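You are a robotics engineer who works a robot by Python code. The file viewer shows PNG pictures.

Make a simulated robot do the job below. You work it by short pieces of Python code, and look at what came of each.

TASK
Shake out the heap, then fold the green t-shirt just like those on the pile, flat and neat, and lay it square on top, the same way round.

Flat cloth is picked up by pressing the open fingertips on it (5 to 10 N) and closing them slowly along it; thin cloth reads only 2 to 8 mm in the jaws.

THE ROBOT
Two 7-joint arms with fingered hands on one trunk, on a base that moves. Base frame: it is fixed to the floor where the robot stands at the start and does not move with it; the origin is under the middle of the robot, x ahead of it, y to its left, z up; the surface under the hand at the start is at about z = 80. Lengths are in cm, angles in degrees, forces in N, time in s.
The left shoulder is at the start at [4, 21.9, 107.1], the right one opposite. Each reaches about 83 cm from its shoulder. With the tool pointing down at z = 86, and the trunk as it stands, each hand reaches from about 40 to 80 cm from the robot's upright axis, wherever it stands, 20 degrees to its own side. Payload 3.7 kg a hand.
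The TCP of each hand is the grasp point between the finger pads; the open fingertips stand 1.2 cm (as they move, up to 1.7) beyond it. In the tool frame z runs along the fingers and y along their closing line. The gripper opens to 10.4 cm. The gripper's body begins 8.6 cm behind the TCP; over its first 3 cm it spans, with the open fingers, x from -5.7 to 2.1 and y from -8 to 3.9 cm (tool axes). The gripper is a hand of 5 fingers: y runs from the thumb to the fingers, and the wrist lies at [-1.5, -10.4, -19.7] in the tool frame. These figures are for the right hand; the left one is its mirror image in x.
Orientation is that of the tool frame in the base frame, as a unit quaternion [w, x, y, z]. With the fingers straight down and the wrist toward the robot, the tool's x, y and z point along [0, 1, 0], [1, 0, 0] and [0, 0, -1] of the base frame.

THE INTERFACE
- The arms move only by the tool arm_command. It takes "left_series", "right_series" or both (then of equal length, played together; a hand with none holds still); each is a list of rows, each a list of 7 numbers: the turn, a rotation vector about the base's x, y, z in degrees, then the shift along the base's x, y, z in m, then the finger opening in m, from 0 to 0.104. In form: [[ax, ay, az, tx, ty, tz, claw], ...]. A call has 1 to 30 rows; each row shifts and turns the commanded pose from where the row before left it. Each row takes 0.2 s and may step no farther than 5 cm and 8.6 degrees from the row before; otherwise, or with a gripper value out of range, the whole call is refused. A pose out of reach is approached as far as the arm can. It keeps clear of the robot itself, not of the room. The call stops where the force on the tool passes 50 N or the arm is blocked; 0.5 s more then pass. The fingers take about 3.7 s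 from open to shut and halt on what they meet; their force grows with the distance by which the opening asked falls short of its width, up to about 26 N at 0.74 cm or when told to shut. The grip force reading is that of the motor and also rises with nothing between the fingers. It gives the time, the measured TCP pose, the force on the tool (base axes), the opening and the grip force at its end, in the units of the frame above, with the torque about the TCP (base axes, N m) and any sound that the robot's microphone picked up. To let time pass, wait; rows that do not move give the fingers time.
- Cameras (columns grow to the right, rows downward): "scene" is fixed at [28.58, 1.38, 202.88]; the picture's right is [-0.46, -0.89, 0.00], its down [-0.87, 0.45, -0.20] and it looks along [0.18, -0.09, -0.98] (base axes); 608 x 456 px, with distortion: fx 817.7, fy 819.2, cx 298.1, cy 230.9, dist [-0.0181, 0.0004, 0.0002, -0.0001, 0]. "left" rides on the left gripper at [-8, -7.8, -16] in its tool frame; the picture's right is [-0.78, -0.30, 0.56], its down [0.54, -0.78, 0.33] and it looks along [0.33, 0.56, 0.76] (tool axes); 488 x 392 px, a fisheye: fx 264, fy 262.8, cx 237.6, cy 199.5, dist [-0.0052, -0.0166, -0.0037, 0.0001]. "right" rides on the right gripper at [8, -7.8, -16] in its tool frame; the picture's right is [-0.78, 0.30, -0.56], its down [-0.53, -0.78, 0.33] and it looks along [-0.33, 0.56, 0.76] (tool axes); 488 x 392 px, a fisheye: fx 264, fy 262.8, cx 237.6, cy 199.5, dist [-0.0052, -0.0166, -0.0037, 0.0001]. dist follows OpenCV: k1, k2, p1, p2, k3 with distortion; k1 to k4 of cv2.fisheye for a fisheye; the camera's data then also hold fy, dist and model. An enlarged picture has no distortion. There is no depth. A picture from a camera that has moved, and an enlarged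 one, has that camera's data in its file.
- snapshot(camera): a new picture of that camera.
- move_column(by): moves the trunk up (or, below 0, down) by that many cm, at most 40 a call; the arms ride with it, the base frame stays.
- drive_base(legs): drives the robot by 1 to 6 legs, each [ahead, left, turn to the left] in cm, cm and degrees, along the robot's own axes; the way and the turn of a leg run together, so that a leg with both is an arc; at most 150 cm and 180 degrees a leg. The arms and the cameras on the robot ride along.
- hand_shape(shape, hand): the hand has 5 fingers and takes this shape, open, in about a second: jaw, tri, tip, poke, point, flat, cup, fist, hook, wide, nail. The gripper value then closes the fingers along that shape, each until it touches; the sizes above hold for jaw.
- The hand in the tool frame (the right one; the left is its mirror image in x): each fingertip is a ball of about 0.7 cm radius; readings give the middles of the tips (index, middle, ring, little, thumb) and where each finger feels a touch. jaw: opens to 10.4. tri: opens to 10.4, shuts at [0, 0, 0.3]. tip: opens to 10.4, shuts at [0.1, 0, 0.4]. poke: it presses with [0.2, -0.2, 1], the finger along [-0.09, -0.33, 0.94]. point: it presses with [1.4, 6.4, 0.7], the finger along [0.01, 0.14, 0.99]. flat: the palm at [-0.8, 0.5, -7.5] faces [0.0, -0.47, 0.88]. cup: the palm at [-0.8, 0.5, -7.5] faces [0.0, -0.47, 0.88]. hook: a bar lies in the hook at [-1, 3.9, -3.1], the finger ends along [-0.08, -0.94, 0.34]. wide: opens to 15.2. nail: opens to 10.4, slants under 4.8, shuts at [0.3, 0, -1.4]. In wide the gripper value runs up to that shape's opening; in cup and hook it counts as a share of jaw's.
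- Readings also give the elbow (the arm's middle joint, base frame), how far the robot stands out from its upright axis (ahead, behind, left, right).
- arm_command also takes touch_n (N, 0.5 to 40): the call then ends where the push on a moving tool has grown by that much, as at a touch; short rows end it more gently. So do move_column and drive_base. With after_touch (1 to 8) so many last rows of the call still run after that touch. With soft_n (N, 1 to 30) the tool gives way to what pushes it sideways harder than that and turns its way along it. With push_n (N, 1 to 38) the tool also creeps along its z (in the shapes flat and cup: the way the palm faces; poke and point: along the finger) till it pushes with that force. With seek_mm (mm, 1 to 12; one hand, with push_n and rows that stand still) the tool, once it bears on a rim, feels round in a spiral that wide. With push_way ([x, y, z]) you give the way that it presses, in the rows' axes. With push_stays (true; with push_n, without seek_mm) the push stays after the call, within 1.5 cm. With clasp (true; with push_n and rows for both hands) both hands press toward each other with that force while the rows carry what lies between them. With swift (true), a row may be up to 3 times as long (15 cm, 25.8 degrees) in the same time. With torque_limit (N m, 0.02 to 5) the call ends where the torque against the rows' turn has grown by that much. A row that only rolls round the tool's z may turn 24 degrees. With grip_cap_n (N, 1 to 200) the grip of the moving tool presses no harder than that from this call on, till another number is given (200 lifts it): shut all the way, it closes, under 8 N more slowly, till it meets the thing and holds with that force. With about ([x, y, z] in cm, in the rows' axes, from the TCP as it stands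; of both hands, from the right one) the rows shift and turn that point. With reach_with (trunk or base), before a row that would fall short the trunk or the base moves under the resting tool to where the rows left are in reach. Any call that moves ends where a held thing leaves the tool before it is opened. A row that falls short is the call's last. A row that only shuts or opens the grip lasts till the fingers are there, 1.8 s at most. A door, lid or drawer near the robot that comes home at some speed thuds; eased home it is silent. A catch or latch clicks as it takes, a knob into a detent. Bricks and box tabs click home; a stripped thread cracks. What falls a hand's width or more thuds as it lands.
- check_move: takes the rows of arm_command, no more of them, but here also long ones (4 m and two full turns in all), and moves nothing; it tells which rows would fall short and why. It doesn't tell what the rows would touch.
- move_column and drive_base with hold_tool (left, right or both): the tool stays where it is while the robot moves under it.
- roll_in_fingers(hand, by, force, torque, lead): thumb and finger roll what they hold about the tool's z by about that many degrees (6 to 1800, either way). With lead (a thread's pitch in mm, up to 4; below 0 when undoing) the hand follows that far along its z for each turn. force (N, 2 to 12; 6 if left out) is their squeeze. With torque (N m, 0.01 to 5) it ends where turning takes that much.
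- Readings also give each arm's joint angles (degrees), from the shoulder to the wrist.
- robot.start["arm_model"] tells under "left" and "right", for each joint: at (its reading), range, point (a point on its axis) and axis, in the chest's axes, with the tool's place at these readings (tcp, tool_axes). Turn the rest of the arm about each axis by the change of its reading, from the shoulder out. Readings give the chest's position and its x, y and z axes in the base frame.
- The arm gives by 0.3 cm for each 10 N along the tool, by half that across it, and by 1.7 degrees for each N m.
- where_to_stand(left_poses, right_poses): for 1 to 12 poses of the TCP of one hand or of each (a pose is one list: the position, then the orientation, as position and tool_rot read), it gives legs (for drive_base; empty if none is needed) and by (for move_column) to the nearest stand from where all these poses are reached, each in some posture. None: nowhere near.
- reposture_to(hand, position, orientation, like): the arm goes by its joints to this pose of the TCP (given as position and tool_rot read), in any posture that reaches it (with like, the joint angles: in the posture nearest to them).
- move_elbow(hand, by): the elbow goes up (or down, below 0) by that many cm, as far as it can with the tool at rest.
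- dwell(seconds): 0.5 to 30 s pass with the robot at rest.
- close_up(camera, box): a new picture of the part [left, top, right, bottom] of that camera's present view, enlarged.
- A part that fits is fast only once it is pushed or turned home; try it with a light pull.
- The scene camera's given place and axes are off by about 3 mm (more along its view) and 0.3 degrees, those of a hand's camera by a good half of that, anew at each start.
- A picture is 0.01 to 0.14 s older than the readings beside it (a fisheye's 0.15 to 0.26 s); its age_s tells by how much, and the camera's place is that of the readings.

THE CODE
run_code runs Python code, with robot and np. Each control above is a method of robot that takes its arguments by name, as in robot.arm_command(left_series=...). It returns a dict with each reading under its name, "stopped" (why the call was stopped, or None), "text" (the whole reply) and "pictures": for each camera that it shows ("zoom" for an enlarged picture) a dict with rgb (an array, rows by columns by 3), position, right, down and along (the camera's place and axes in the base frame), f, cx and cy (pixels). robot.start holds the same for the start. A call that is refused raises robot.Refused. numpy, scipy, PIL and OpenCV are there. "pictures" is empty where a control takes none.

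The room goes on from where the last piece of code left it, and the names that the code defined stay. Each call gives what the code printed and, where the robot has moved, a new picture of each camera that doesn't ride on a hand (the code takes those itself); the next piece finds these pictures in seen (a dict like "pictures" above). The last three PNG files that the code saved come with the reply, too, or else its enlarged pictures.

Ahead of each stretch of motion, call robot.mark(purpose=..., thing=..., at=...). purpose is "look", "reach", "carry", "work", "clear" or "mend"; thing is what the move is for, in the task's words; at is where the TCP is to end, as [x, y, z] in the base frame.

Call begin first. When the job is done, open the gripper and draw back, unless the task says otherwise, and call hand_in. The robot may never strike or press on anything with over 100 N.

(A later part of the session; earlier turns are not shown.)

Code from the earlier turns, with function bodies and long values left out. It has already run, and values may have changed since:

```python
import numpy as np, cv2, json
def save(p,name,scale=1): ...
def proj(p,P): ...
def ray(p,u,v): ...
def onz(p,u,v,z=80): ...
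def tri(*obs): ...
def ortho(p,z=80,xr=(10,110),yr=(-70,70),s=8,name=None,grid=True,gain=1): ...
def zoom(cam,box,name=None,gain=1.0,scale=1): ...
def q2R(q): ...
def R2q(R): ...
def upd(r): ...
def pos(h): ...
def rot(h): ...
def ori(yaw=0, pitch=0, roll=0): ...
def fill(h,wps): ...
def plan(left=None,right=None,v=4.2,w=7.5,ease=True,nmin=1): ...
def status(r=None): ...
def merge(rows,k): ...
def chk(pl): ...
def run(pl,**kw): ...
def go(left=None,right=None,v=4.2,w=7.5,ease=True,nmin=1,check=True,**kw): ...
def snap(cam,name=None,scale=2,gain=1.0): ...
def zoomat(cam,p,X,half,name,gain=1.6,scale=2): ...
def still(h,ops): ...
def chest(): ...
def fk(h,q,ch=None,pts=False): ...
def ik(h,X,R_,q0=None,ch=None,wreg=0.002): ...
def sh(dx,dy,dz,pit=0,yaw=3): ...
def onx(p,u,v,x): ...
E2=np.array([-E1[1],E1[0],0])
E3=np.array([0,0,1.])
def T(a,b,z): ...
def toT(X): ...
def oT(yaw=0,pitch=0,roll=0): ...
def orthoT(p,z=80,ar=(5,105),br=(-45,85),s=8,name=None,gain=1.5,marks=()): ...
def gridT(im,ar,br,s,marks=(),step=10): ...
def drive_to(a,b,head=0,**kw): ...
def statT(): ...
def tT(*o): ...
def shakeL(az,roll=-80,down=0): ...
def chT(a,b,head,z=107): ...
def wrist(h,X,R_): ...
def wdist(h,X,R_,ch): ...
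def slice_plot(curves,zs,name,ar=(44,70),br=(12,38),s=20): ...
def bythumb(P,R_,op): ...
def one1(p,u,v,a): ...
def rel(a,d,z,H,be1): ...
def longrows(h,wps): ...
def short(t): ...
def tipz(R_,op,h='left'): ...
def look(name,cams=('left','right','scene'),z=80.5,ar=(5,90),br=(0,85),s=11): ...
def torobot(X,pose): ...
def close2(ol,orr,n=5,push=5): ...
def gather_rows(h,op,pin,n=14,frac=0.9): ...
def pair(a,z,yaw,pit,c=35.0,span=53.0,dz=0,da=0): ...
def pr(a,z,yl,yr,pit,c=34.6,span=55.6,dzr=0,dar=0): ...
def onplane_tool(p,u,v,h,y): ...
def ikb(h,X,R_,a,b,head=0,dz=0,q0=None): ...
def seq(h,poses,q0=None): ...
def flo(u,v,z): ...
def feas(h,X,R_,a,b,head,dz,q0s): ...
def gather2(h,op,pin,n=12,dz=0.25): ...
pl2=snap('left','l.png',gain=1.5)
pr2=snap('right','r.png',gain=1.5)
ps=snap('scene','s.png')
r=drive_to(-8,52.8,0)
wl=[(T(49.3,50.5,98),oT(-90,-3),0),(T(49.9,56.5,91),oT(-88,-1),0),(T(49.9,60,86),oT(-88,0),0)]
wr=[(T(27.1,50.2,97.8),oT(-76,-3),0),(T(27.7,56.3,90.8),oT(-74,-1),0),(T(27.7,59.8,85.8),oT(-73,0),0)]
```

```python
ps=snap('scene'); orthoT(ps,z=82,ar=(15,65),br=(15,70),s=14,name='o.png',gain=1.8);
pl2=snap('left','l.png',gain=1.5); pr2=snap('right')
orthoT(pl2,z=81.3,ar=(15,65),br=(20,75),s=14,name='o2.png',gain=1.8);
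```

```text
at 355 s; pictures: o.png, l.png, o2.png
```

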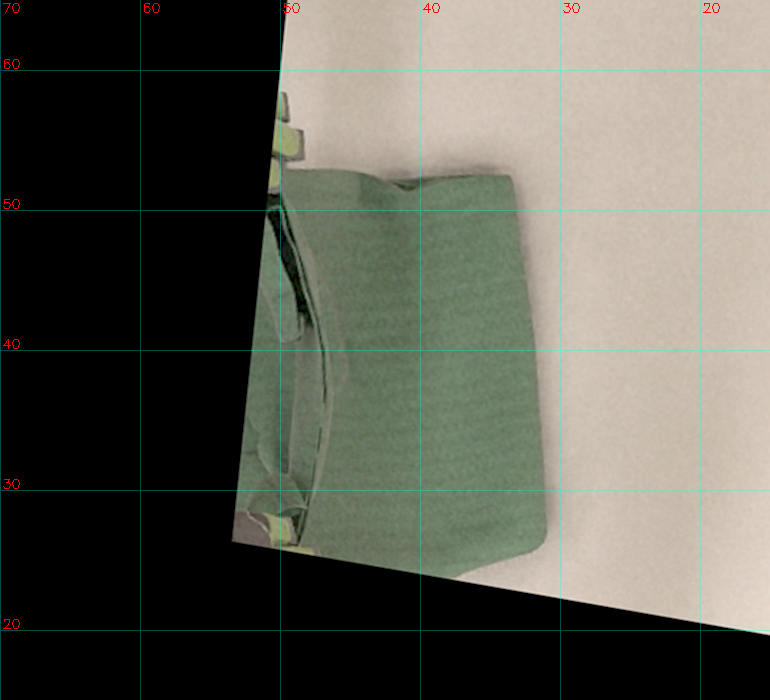

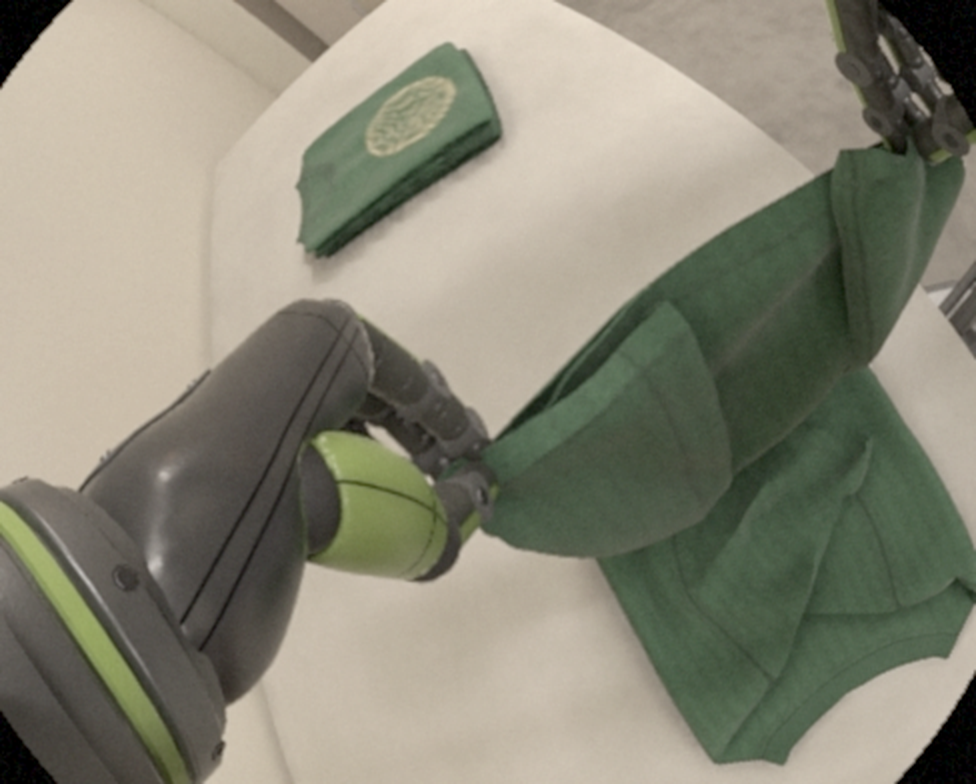

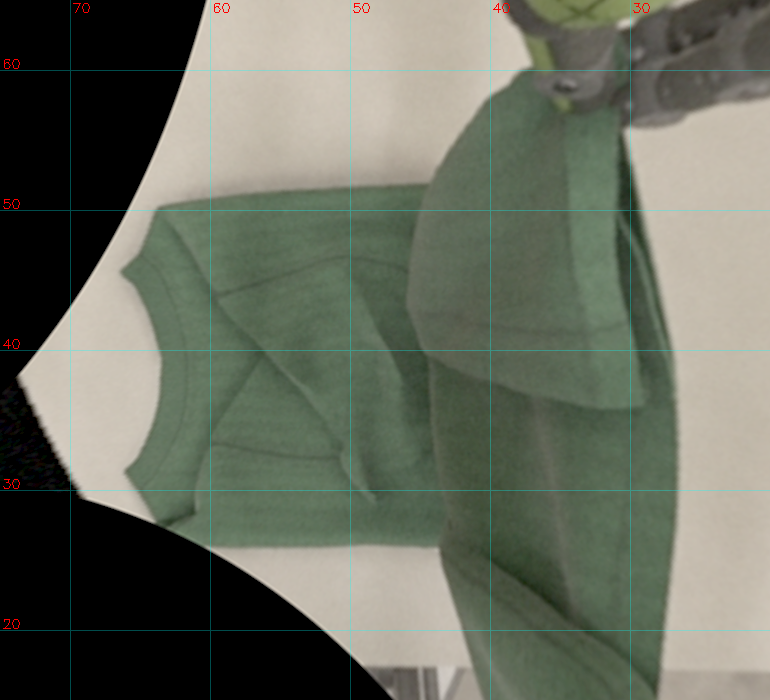

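```python
robot.mark(purpose='work',thing='hem of the green t-shirt',at=T(49.6,60,85.5).round(1).tolist())
wl=[(T(49.6,47,100),oT(-90,-3),0),(T(49.9,53.5,93.5),oT(-88,-1),0),(T(49.7,59.5,86),oT(-88,0),0)]
wr=[(T(27.3,46.8,99.8),oT(-76,-3),0),(T(27.6,53.4,93.3),oT(-75,-1),0),(T(27.4,59.4,85.8),oT(-74,0),0)]
r=go(left=wl,right=wr,v=2.0,w=4)
statT()
ps=snap('scene'); orthoT(ps,z=82,ar=(15,65),br=(15,70),s=14,name='o.png',gain=1.8);
pl2=snap('left','l.png',gain=1.5); pr2=snap('right','r.png',gain=1.5)
```

```text
rows=15 wall=135.0
t 358.8 stopped None base [-8.16 53.01] 0.3 chest z 107.19
  left [49.73 59.43 85.98] F [-0.3 -0.1  0.4] op 0.59 g 25.5 q [85.1, 23.4, -82.9, 60.6, 113.5, -69.5, -56.2]
  right [27.49 59.3  85.79] F [-0.3 -0.5  0. ] op 0.57 g 25.8 q [100.2, -13.1, -101.6, 89.5, -83.4, 112.9, -5.7]
at 359 s; pictures: scene, o.png, l.png, r.png
```

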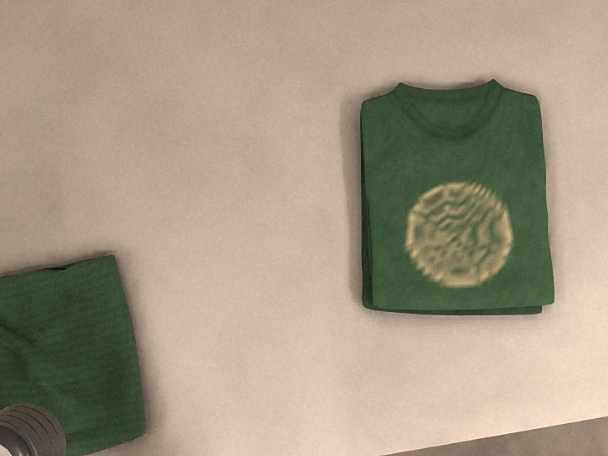

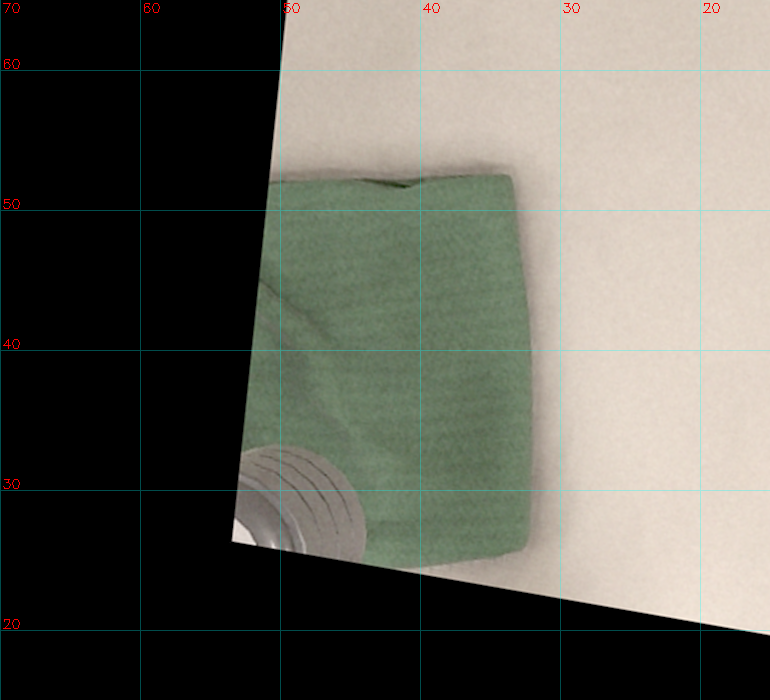

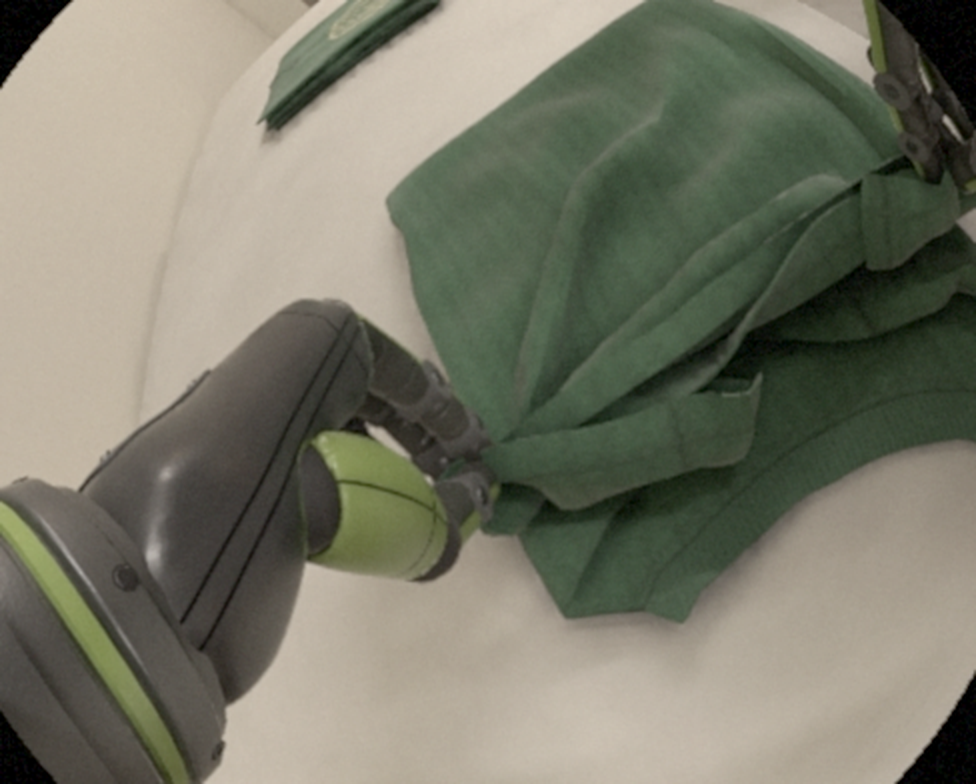

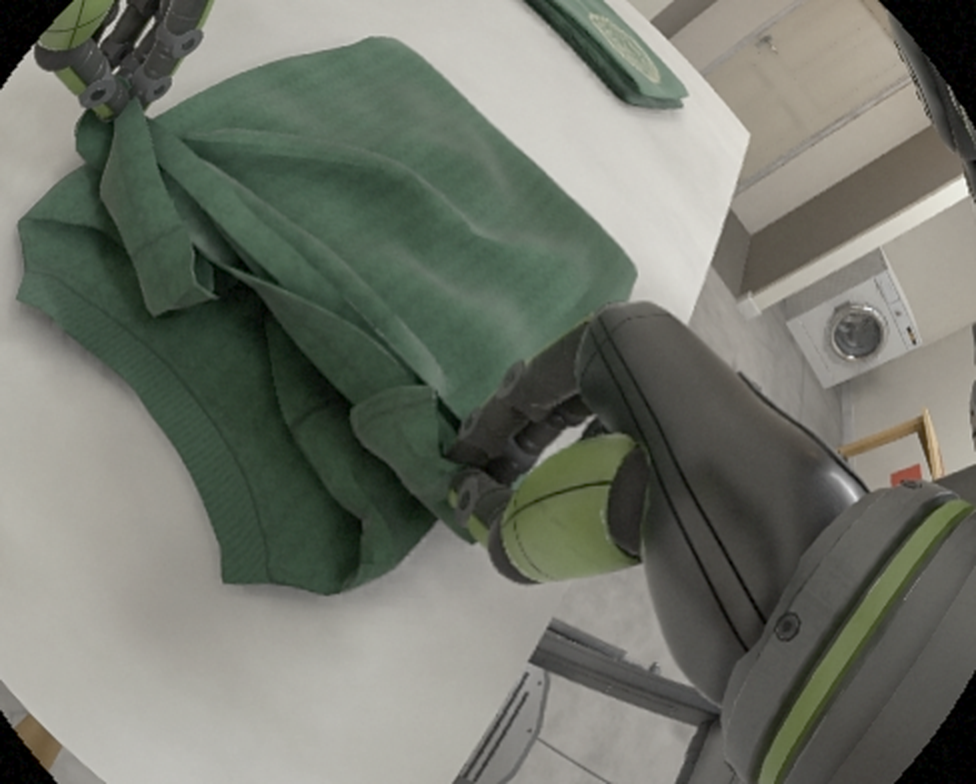

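```python
robot.mark(purpose='work',thing='hem of the green t-shirt',at=T(49.9,62.3,83.5).round(1).tolist())
wl=[(T(49.9,61.6,84.6),oT(-88,0),0),(T(49.9,62.4,83.6),oT(-88,0),0)]
wr=[(T(27.4,61.5,84.4),oT(-73,-1),0),(T(27.4,62.3,83.4),oT(-72,-1),0)]
r=go(left=wl,right=wr,v=1.0,w=4)
statT()
ps=snap('scene')
pl2=snap('left','l.png',gain=1.5); pr2=snap('right','r.png',gain=1.5)
orthoT(pl2,z=82.3,ar=(15,65),br=(20,75),s=14,name='o2.png',gain=1.8);
```

```text
rows=6 wall=54.1
t 360.9 stopped None base [-8.16 53.01] 0.3 chest z 107.16
  left [49.84 62.35 83.62] F [-0.  -0.3  0.4] op 0.59 g 26.0 q [82.7, 25.9, -82.6, 59.8, 113.4, -70.1, -60.0]
  right [27.33 62.32 83.32] F [-0.6 -0.5  0.2] op 0.57 g 26.1 q [94.9, -18.0, -101.5, 83.2, -88.9, 113.6, -8.5]
at 362 s; pictures: scene, l.png, r.png, o2.png
```

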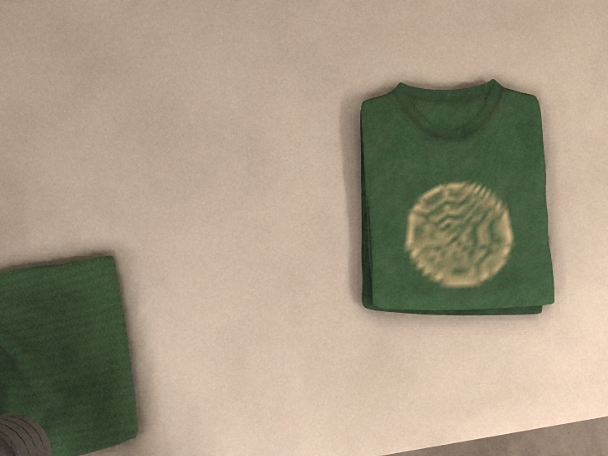

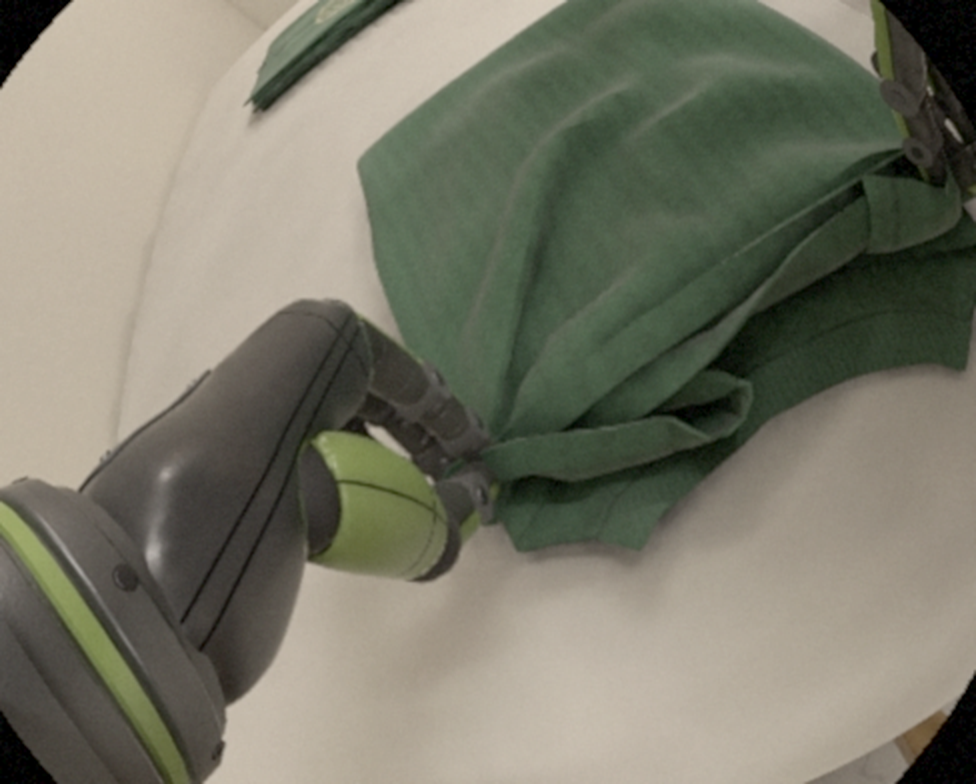

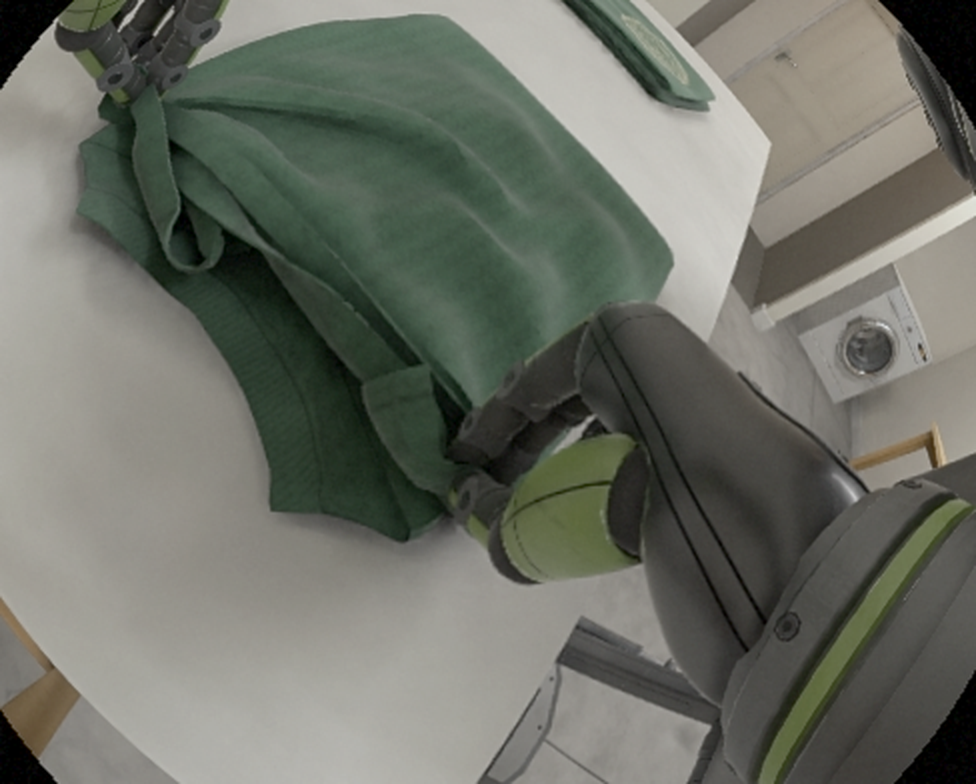

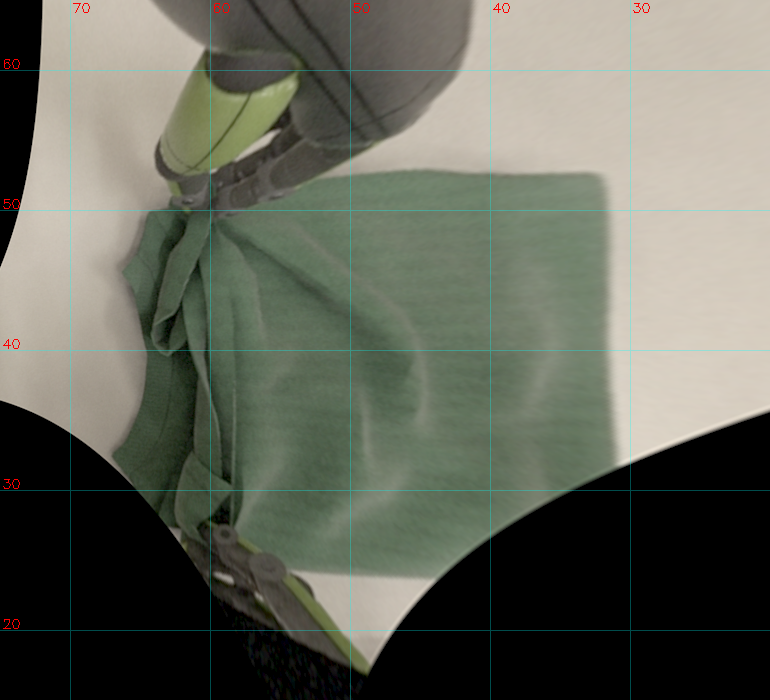

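```python
robot.mark(purpose='clear',thing='hem of the green t-shirt',at=T(49,61,89).round(1).tolist())
ops=(1.1,1.7,2.3,2.9,3.4)
r=run({h:[[0,0,0,*map(float,E2*0.002+E3*0.001),o/100] for o in ops] for h in('left','right')})
r=go(left=[(T(49.9,63.5,87),oT(-88,-1),3.8),(T(49.5,61,90),oT(-88,-2),4.2)],right=[(T(27.4,63.3,86.8),oT(-71,-2),3.8),(T(28,61,90),oT(-70,-3),4.2)],v=2.0,w=5)
statT()
ps=snap('scene')
pl2=snap('left','l.png',gain=1.5); pr2=snap('right','r.png',gain=1.5)
orthoT(pl2,z=82.3,ar=(15,65),br=(20,75),s=14,name='o2.png',gain=1.8);
```

```text
rows=5 wall=47.2
rows=6 wall=56.5
t 365.0 stopped None base [-8.16 53.01] 0.3 chest z 107.39
  left [49.54 61.11 89.95] F [-0.3  0.4 -0.4] op 3.99 g 0.1 q [89.0, 24.6, -81.9, 61.3, 113.2, -74.5, -54.5]
  right [27.98 61.03 89.9 ] F [ 0.1 -0.2 -0.3] op 3.96 g 0.0 q [102.5, -12.9, -95.6, 87.9, -84.1, 115.6, -11.6]
at 365 s; pictures: scene, l.png, r.png, o2.png
```

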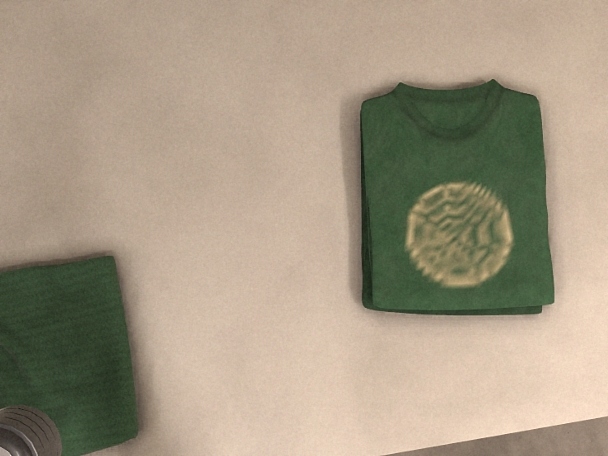

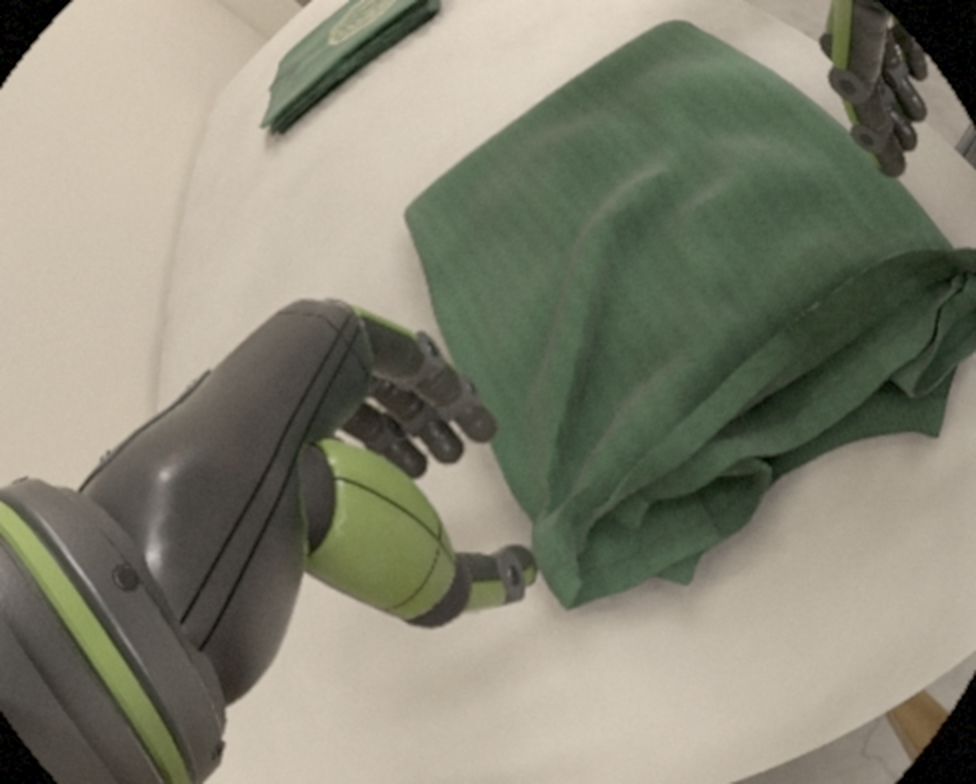

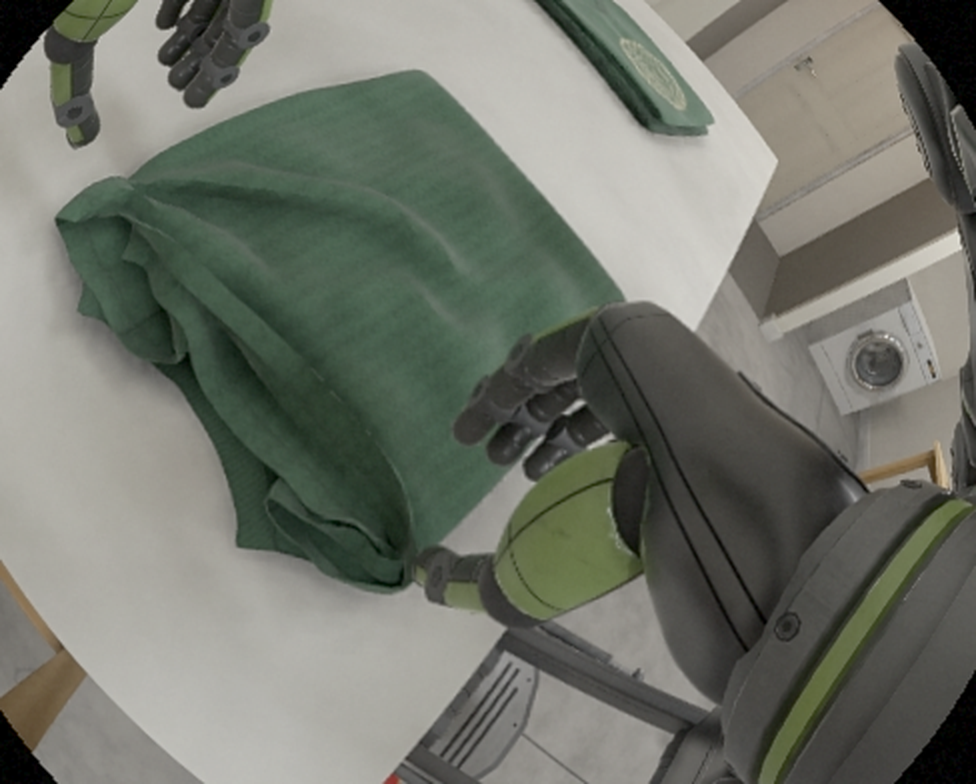

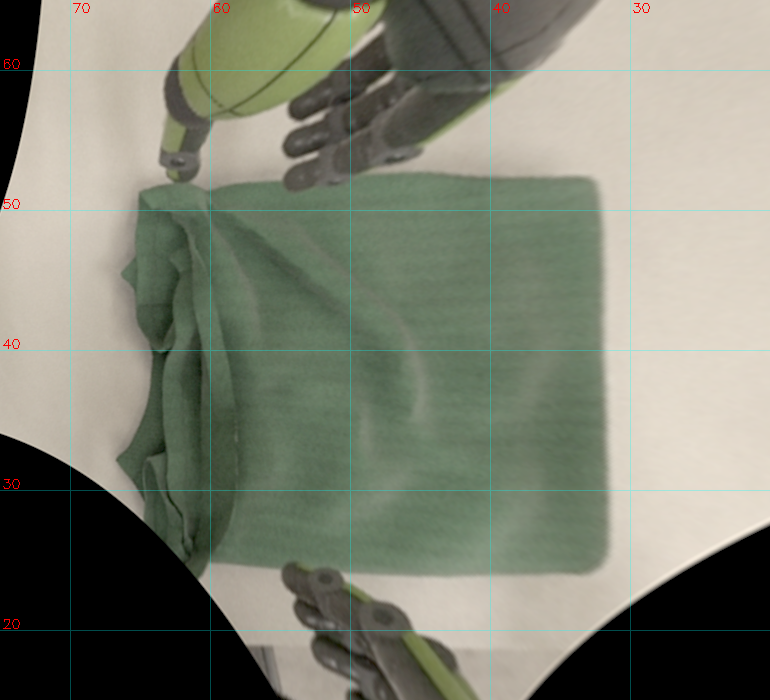

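```python
for nm,a,b in [('lip',(812,306),(323,385)),('wrinkle end',(663,162),(466,272)),('far flap loop',(770,466),(182,358)),('near flap loop',(892,378),(274,482)),('near collar tip',(938,435),(238,546)),('far collar tip',(690,583),(80,313)),('far hem corner',(569,608),(56,219)),('far fold corner',(406,213),(420,71))]:
    print(nm,tT((pl2,*a),(pr2,*b)))
z5=zoomat('left',pl2,T(38,60,83),120,'z5.png',gain=1.9)
z7=zoomat('right',pr2,T(30,62,82),80,'z7.png',gain=2.1)
```

```text
lip (array([34.74, 59.64, 84.81]), array([0.42, 0.42]))
wrinkle end (array([35.25, 46.75, 83.45]), array([0.42, 0.42]))
far flap loop (array([39.92, 63.89, 83.1 ]), array([0.23, 0.23]))
near flap loop (array([32.8 , 63.73, 82.53]), array([0.39, 0.39]))
near collar tip (array([31.66, 66.93, 80.95]), array([0.28, 0.28]))
far collar tip (array([45.53, 66.6 , 81.41]), array([0.24, 0.24]))
far hem corner (array([51.63, 65.25, 81.27]), array([0.29, 0.29]))
far fold corner (array([51.2 , 36.29, 83.78]), array([0.55, 0.55]))
at 365 s; pictures: z5.png, z7.png
```

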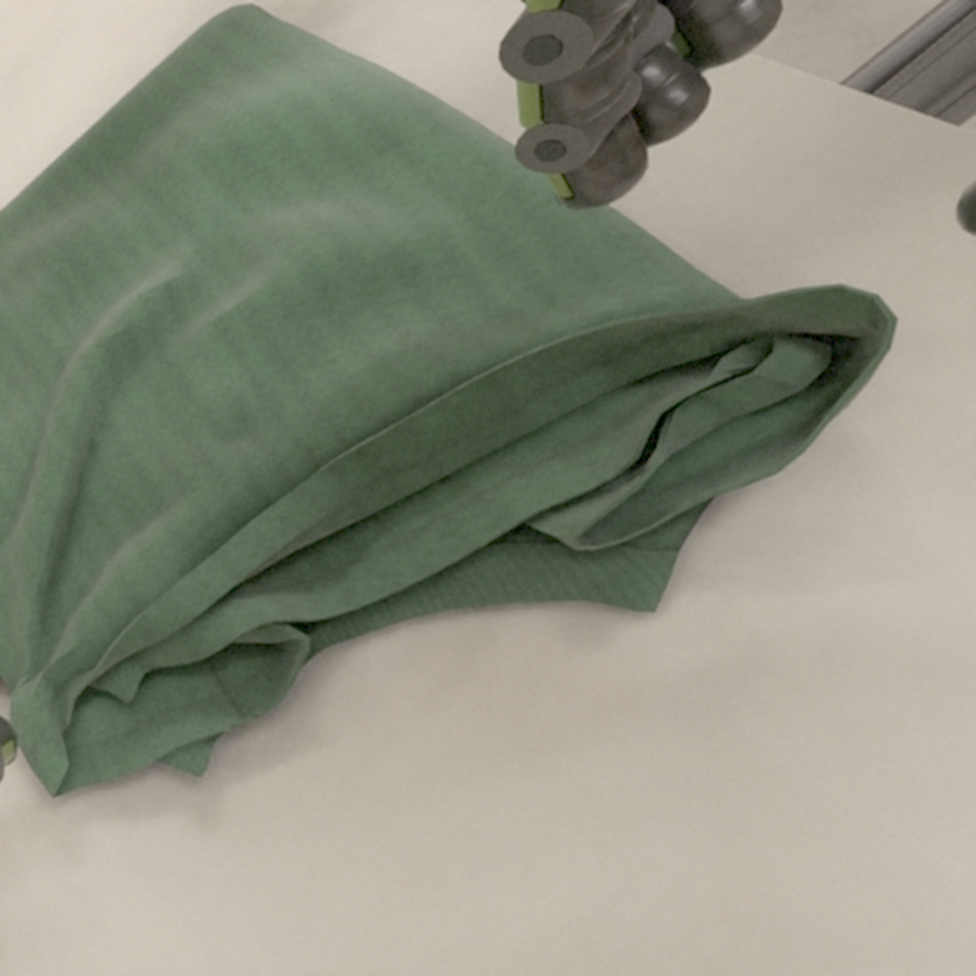

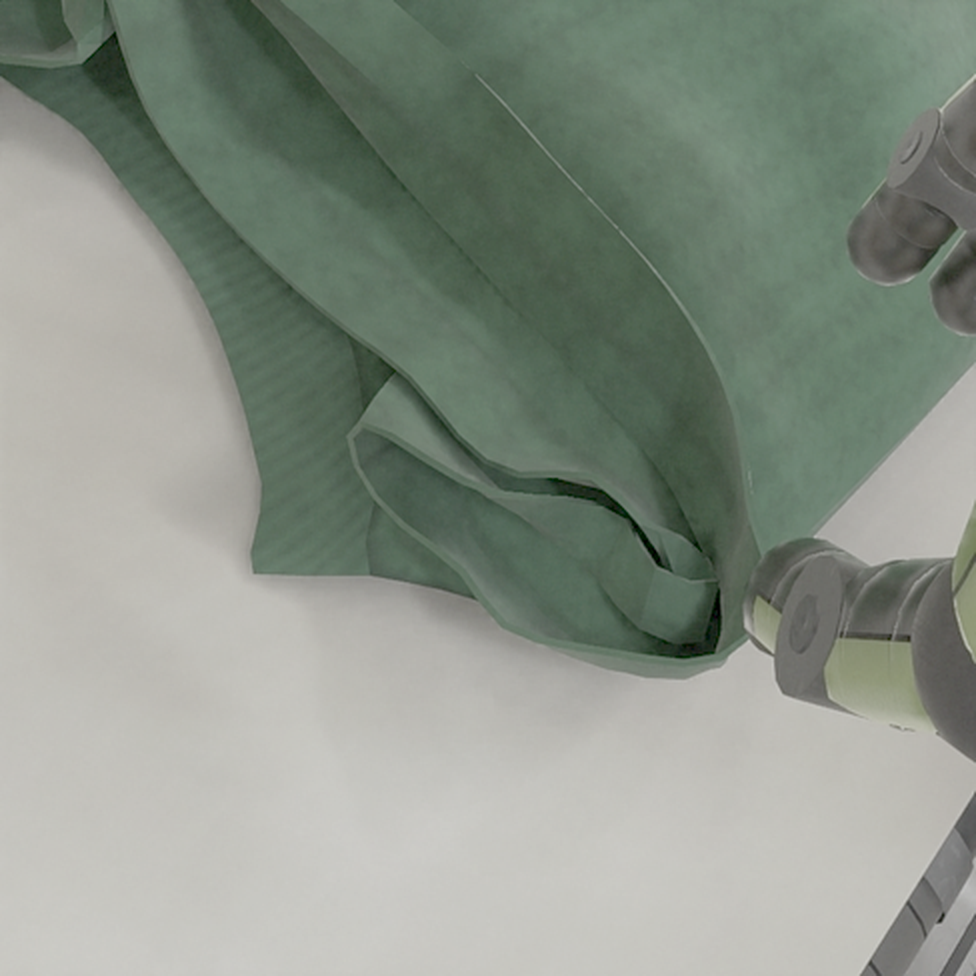

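```python
Rw=oT(-125,0)
wl=[(T(42,49,87.5),oT(-115,0),5.5),(T(39,46.5,84),Rw,6),(T(38.6,49,83.3),Rw,6),(T(38.2,58,83.1),Rw,6),(T(38.2,67.5,82.7),Rw,6),(T(41,68,87),oT(-118,0),6),(T(48.5,62,90),oT(-100,2),6)]
Rr=oT(-58,-4)
wr=[(T(26,60,90.5),oT(-62,-4),5),(T(25,59.5,91),Rr,5.5)]+[(T(25,59.5,91),Rr,5.5)]*4+[(T(26.5,61,90),Rr,6)]
pl=plan(wl,wr,v=2.2,w=5); print(len(pl['left']),chk(pl))
```

```text
28 every row is in reach
left fingertips at the last pose, as now bent (base frame): [[63.0, 42.2, 89.7], [64.5, 41.4, 89.7], [65.9, 40.6, 90.0], [67.3, 39.8, 91.3], [66.2, 47.0, 89.6]]
right fingertips at the last pose, as now bent (base frame): [[44.9, 47.7, 89.5], [43.3, 47.3, 89.5], [41.7, 46.8, 89.9], [40.3, 46.2, 91.0], [42.9, 53.1, 90.0]]
at 365 s; pictures: scene
```

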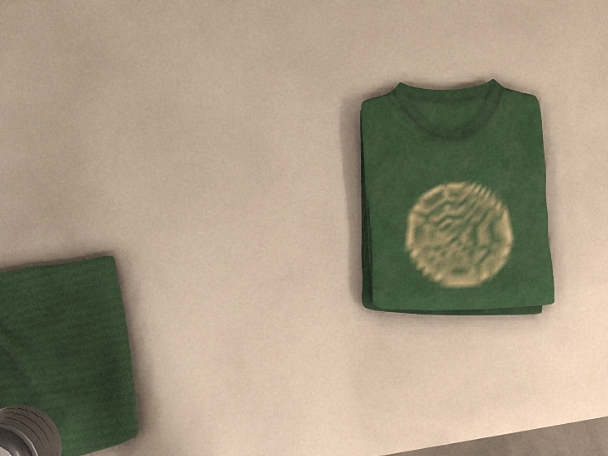

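```python
def segd(p,q,r_,s):
    t=np.linspace(0,1,15)[:,None]; A=p+(q-p)*t; B=r_+(s-r_)*t
    return np.min(np.linalg.norm(A[:,None]-B[None],axis=2))
def caps(h,X,R_,q,ch=None):
    _,_,P=fk(h,q,ch,pts=True); sg=1 if h=='right' else -1
    L=lambda x,y,z:X+R_.apply([sg*x,y,z])
    return {'upper':(P[1],P[3],5.5),'fore':(P[3],P[5],4.3),'palm':(P[5],L(-1.5,1.5,-8.5),4.2),'fing':(L(-1.5,4,-7),L(-1,3,0),2.5),'cam':(L(8,-7.8,-16.5),L(0,-7,-16),1.8)}
def clear(wl,wr,ch=None,ql=None,qr=None):
    for a,b in zip(wl,wr):
        ql,el,_=ik('left',a[0],a[1],q0=ql,ch=ch); qr,er,_=ik('right',b[0],b[1],q0=qr,ch=ch)
        A=caps('left',a[0],a[1],ql,ch); B=caps('right',b[0],b[1],qr,ch)
        ds=sorted((round(segd(u[0],u[1],v[0],v[1])-u[2]-v[2],1),i,j) for i,u in A.items() for j,v in B.items())
        print(toT(a[0]).round(0),toT(b[0]).round(0),el,er,ds[:2],'qL',ql[[1,3,5]],'qR',qr[[1,3,5]])
clear([(pos('left'),rot('left'))]+wl,[(pos('right'),rot('right'))]+wr)
print()
wr2=[(T(25,54,91),oT(-62,-4),5),(T(24.5,50,91),Rr,5.5)]+[(T(24.5,50,91),Rr,5.5)]*2+[(T(24.5,53,91),Rr,5.5),(T(25,57,91),Rr,5.5),(T(26.5,61,90),Rr,6)]
clear(wl,wr2)
```

```text
[50. 61. 90.] [28. 61. 90.] 0.0 0.0 [(np.float64(3.6), 'fore', 'cam'), (np.float64(4.8), 'cam', 'cam')] qL [ 24.  61. -75.] qR [-13.  88. 113.]
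[42. 49. 88.] [26. 60. 90.] 0.0 0.0 [(np.float64(-1.2), 'fore', 'cam'), (np.float64(2.1), 'upper', 'fore')] qL [ 10.  62. -79.] qR [-10.  97. 112.]
[39. 46. 84.] [25. 60. 91.] 0.0 0.0 [(np.float64(0.3), 'fore', 'cam'), (np.float64(1.8), 'upper', 'cam')] qL [  7.  62. -80.] qR [ -9. 101. 112.]
[39. 49. 83.] [25. 60. 91.] 0.0 0.0 [(np.float64(1.4), 'fore', 'cam'), (np.float64(3.9), 'upper', 'fore')] qL [ 11.  67. -79.] qR [ -9. 101. 112.]
[38. 58. 83.] [25. 60. 91.] 0.0 0.0 [(np.float64(4.9), 'fore', 'cam'), (np.float64(6.1), 'palm', 'fing')] qL [ 25.  77. -82.] qR [ -9. 101. 112.]
[38. 68. 83.] [25. 60. 91.] 0.0 0.0 [(np.float64(8.4), 'fing', 'fing'), (np.float64(9.0), 'palm', 'fing')] qL [ 37.  79. -87.] qR [ -9. 101. 112.]
[41. 68. 87.] [25. 60. 91.] 0.0 0.0 [(np.float64(10.2), 'fore', 'cam'), (np.float64(10.3), 'cam', 'cam')] qL [ 36.  74. -88.] qR [ -9. 101. 112.]
[48. 62. 90.] [26. 61. 90.] 0.0 0.0 [(np.float64(6.0), 'fore', 'cam'), (np.float64(6.1), 'upper', 'fore')] qL [ 24.  55. -82.] qR [-11.  96. 110.]

[42. 49. 88.] [25. 54. 91.] 0.0 0.0 [(np.float64(3.4), 'fore', 'cam'), (np.float64(7.2), 'cam', 'cam')] qL [ 10.  62. -79.] qR [  0. 111. 113.]
[39. 46. 84.] [24. 50. 91.] 0.0 0.0 [(np.float64(5.7), 'fore', 'cam'), (np.float64(7.5), 'palm', 'fing')] qL [  7.  62. -80.] qR [  8. 120. 112.]
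[39. 49. 83.] [24. 50. 91.] 0.0 0.0 [(np.float64(6.7), 'fore', 'cam'), (np.float64(7.0), 'palm', 'fing')] qL [ 11.  67. -79.] qR [  8. 120. 112.]
[38. 58. 83.] [24. 50. 91.] 0.0 0.0 [(np.float64(8.8), 'fing', 'fing'), (np.float64(9.4), 'palm', 'fing')] qL [ 25.  77. -82.] qR [  8. 120. 112.]
[38. 68. 83.] [24. 53. 91.] 0.0 0.0 [(np.float64(13.0), 'fing', 'fing'), (np.float64(13.3), 'palm', 'cam')] qL [ 37.  79. -87.] qR [  2. 115. 112.]
[41. 68. 87.] [25. 57. 91.] 0.0 0.0 [(np.float64(11.8), 'palm', 'cam'), (np.float64(12.1), 'cam', 'cam')] qL [ 36.  74. -88.] qR [ -5. 106. 112.]
[48. 62. 90.] [26. 61. 90.] 0.0 0.0 [(np.float64(6.0), 'fore', 'cam'), (np.float64(6.1), 'upper', 'fore')] qL [ 24.  55. -82.] qR [-11.  96. 111.]
at 365 s; pictures: none, as the robot has not moved
```

```python
robot.mark(purpose='work',thing='hem of the green t-shirt',at=T(38.2,67.5,82.7).round(1).tolist())
r=go(left=wl,right=wr2,v=2.2,w=5)
statT()
ps=snap('scene')
pl2=snap('left','l.png',gain=1.5); pr2=snap('right','r.png',gain=1.5)
orthoT(pl2,z=82.3,ar=(15,65),br=(20,75),s=14,name='o2.png',gain=1.8);
```

```text
rows=28 wall=103.9
t 371.2 stopped None base [-8.16 53.01] 0.3 chest z 107.21
  left [48.49 61.88 90.06] F [-0.6  0.   0.3] op 6.08 g 0.1 q [87.0, 23.7, -78.0, 56.3, 117.5, -82.6, -68.1]
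  right [26.52 61.06 90.04] F [-0.6 -0.5 -0.2] op 5.99 g 0.0 q [110.0, -11.9, -99.4, 95.5, -81.6, 106.6, -18.6]
at 371 s; pictures: scene, l.png, r.png, o2.png
```

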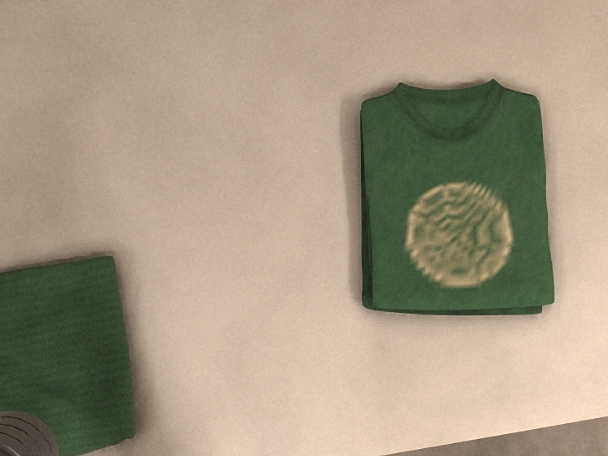

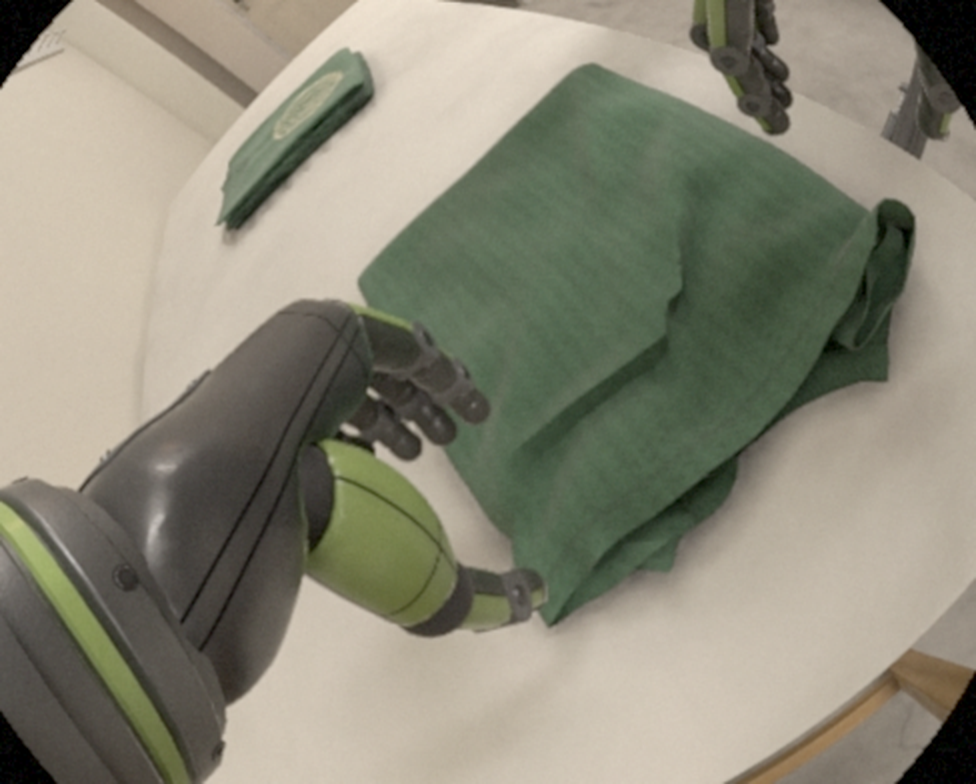

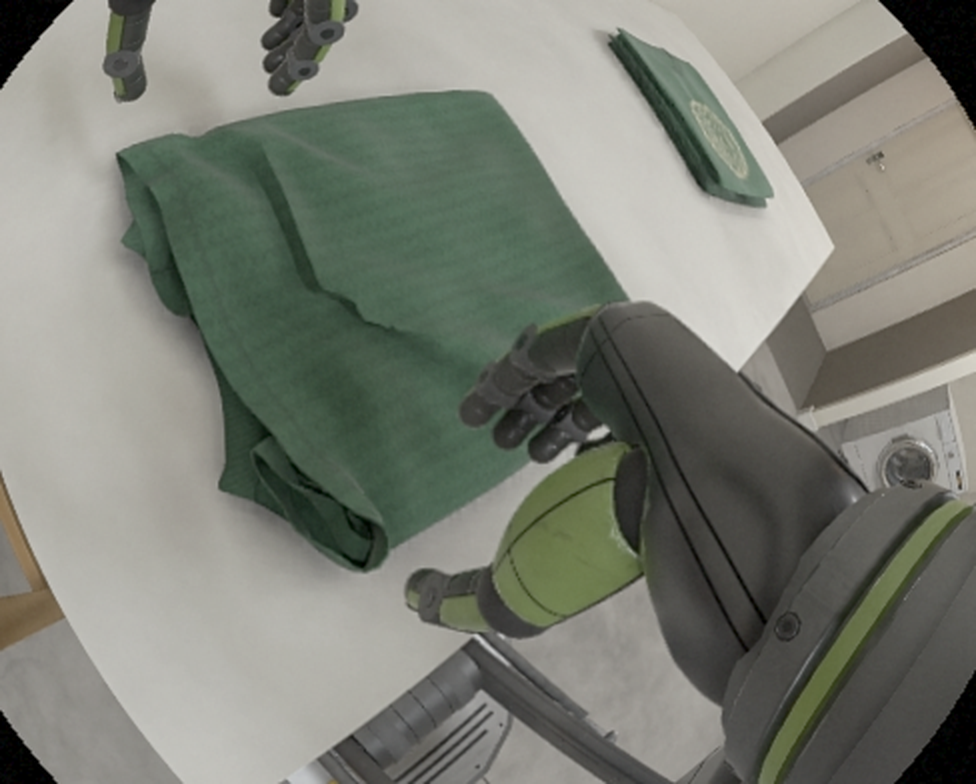

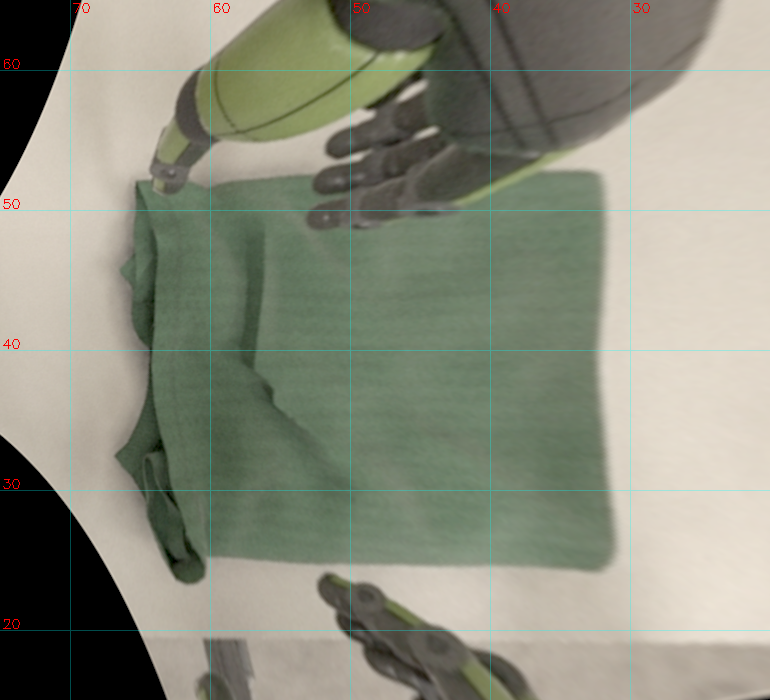

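```python
z7=zoomat('right',pr2,T(29,64,81),60,'z7.png',gain=2.2)
z5=zoomat('left',pl2,T(48,64,81),55,'z5.png',gain=2.0)
z8=zoomat('left',pl2,T(28,64,81.5),40,'z8.png',gain=2.3)
for (a,b,hd,dz) in[(-8.16,53,0.3,0),(-8.16,53,0.3,8),(-8.16,53,6,0),(-8.16,53,6,6),(-8.16,53,10,0)]:
    for yR in(-50,-62):
        o=ikb('right',(29.8,62.8,81.5),oT(yR,9),a,b,hd,dz); l=ikb('left',(47.3,62.8,81.7),oT(-112,9),a,b,hd,dz)
        print((a,b,hd,dz),yR,'R',o[0],o[1],o[2],'L',l[0][[1,3,5]],l[1],l[2])
```

```text
(-8.16, 53, 0.3, 0) -50 R [  94.  -21. -108.   85. -104.  113.  -26.] 0.07 0.3 L [ 20.  44. -88.] 0.0 0.0
(-8.16, 53, 0.3, 0) -62 R [  94.  -21. -107.   80.  -97.  113.  -19.] 0.68 2.7 L [ 20.  44. -88.] 0.0 0.0
(-8.16, 53, 0.3, 8) -50 R [  78.  -21. -111.   79. -119.  113.  -28.] 0.06 0.3 L [ 15.  33. -86.] 0.0 0.0
(-8.16, 53, 0.3, 8) -62 R [  79.  -21. -110.   75. -112.  113.  -21.] 0.68 2.9 L [ 15.  33. -86.] 0.0 0.0
(-8.16, 53, 6, 0) -50 R [ 103.  -19. -115.   89.  -92.  104.  -21.] 0.0 0.0 L [  6.  27. -93.] 0.0 0.0
(-8.16, 53, 6, 0) -62 R [ 100.  -21. -115.   81.  -87.  108.  -16.] 0.0 0.0 L [  6.  27. -93.] 0.0 0.0
(-8.16, 53, 6, 6) -50 R [  95.  -21. -121.   85.  -98.  102.  -19.] 0.0 0.0 L [ -2.   8. -93.] 0.09 0.3
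(-8.16, 53, 6, 6) -62 R [  89.  -21. -117.   77.  -96.  108.  -15.] 0.0 0.0 L [ -2.   8. -93.] 0.09 0.3
(-8.16, 53, 10, 0) -50 R [ 103.  -15. -116.   92.  -91.  105.  -18.] 0.0 0.0 L [ -7.   8. -97.] 0.32 1.0
(-8.16, 53, 10, 0) -62 R [ 101.  -16. -115.   84.  -86.  109.  -12.] 0.0 0.0 L [ -7.   8. -97.] 0.32 1.0
at 371 s; pictures: z7.png, z5.png, z8.png
```

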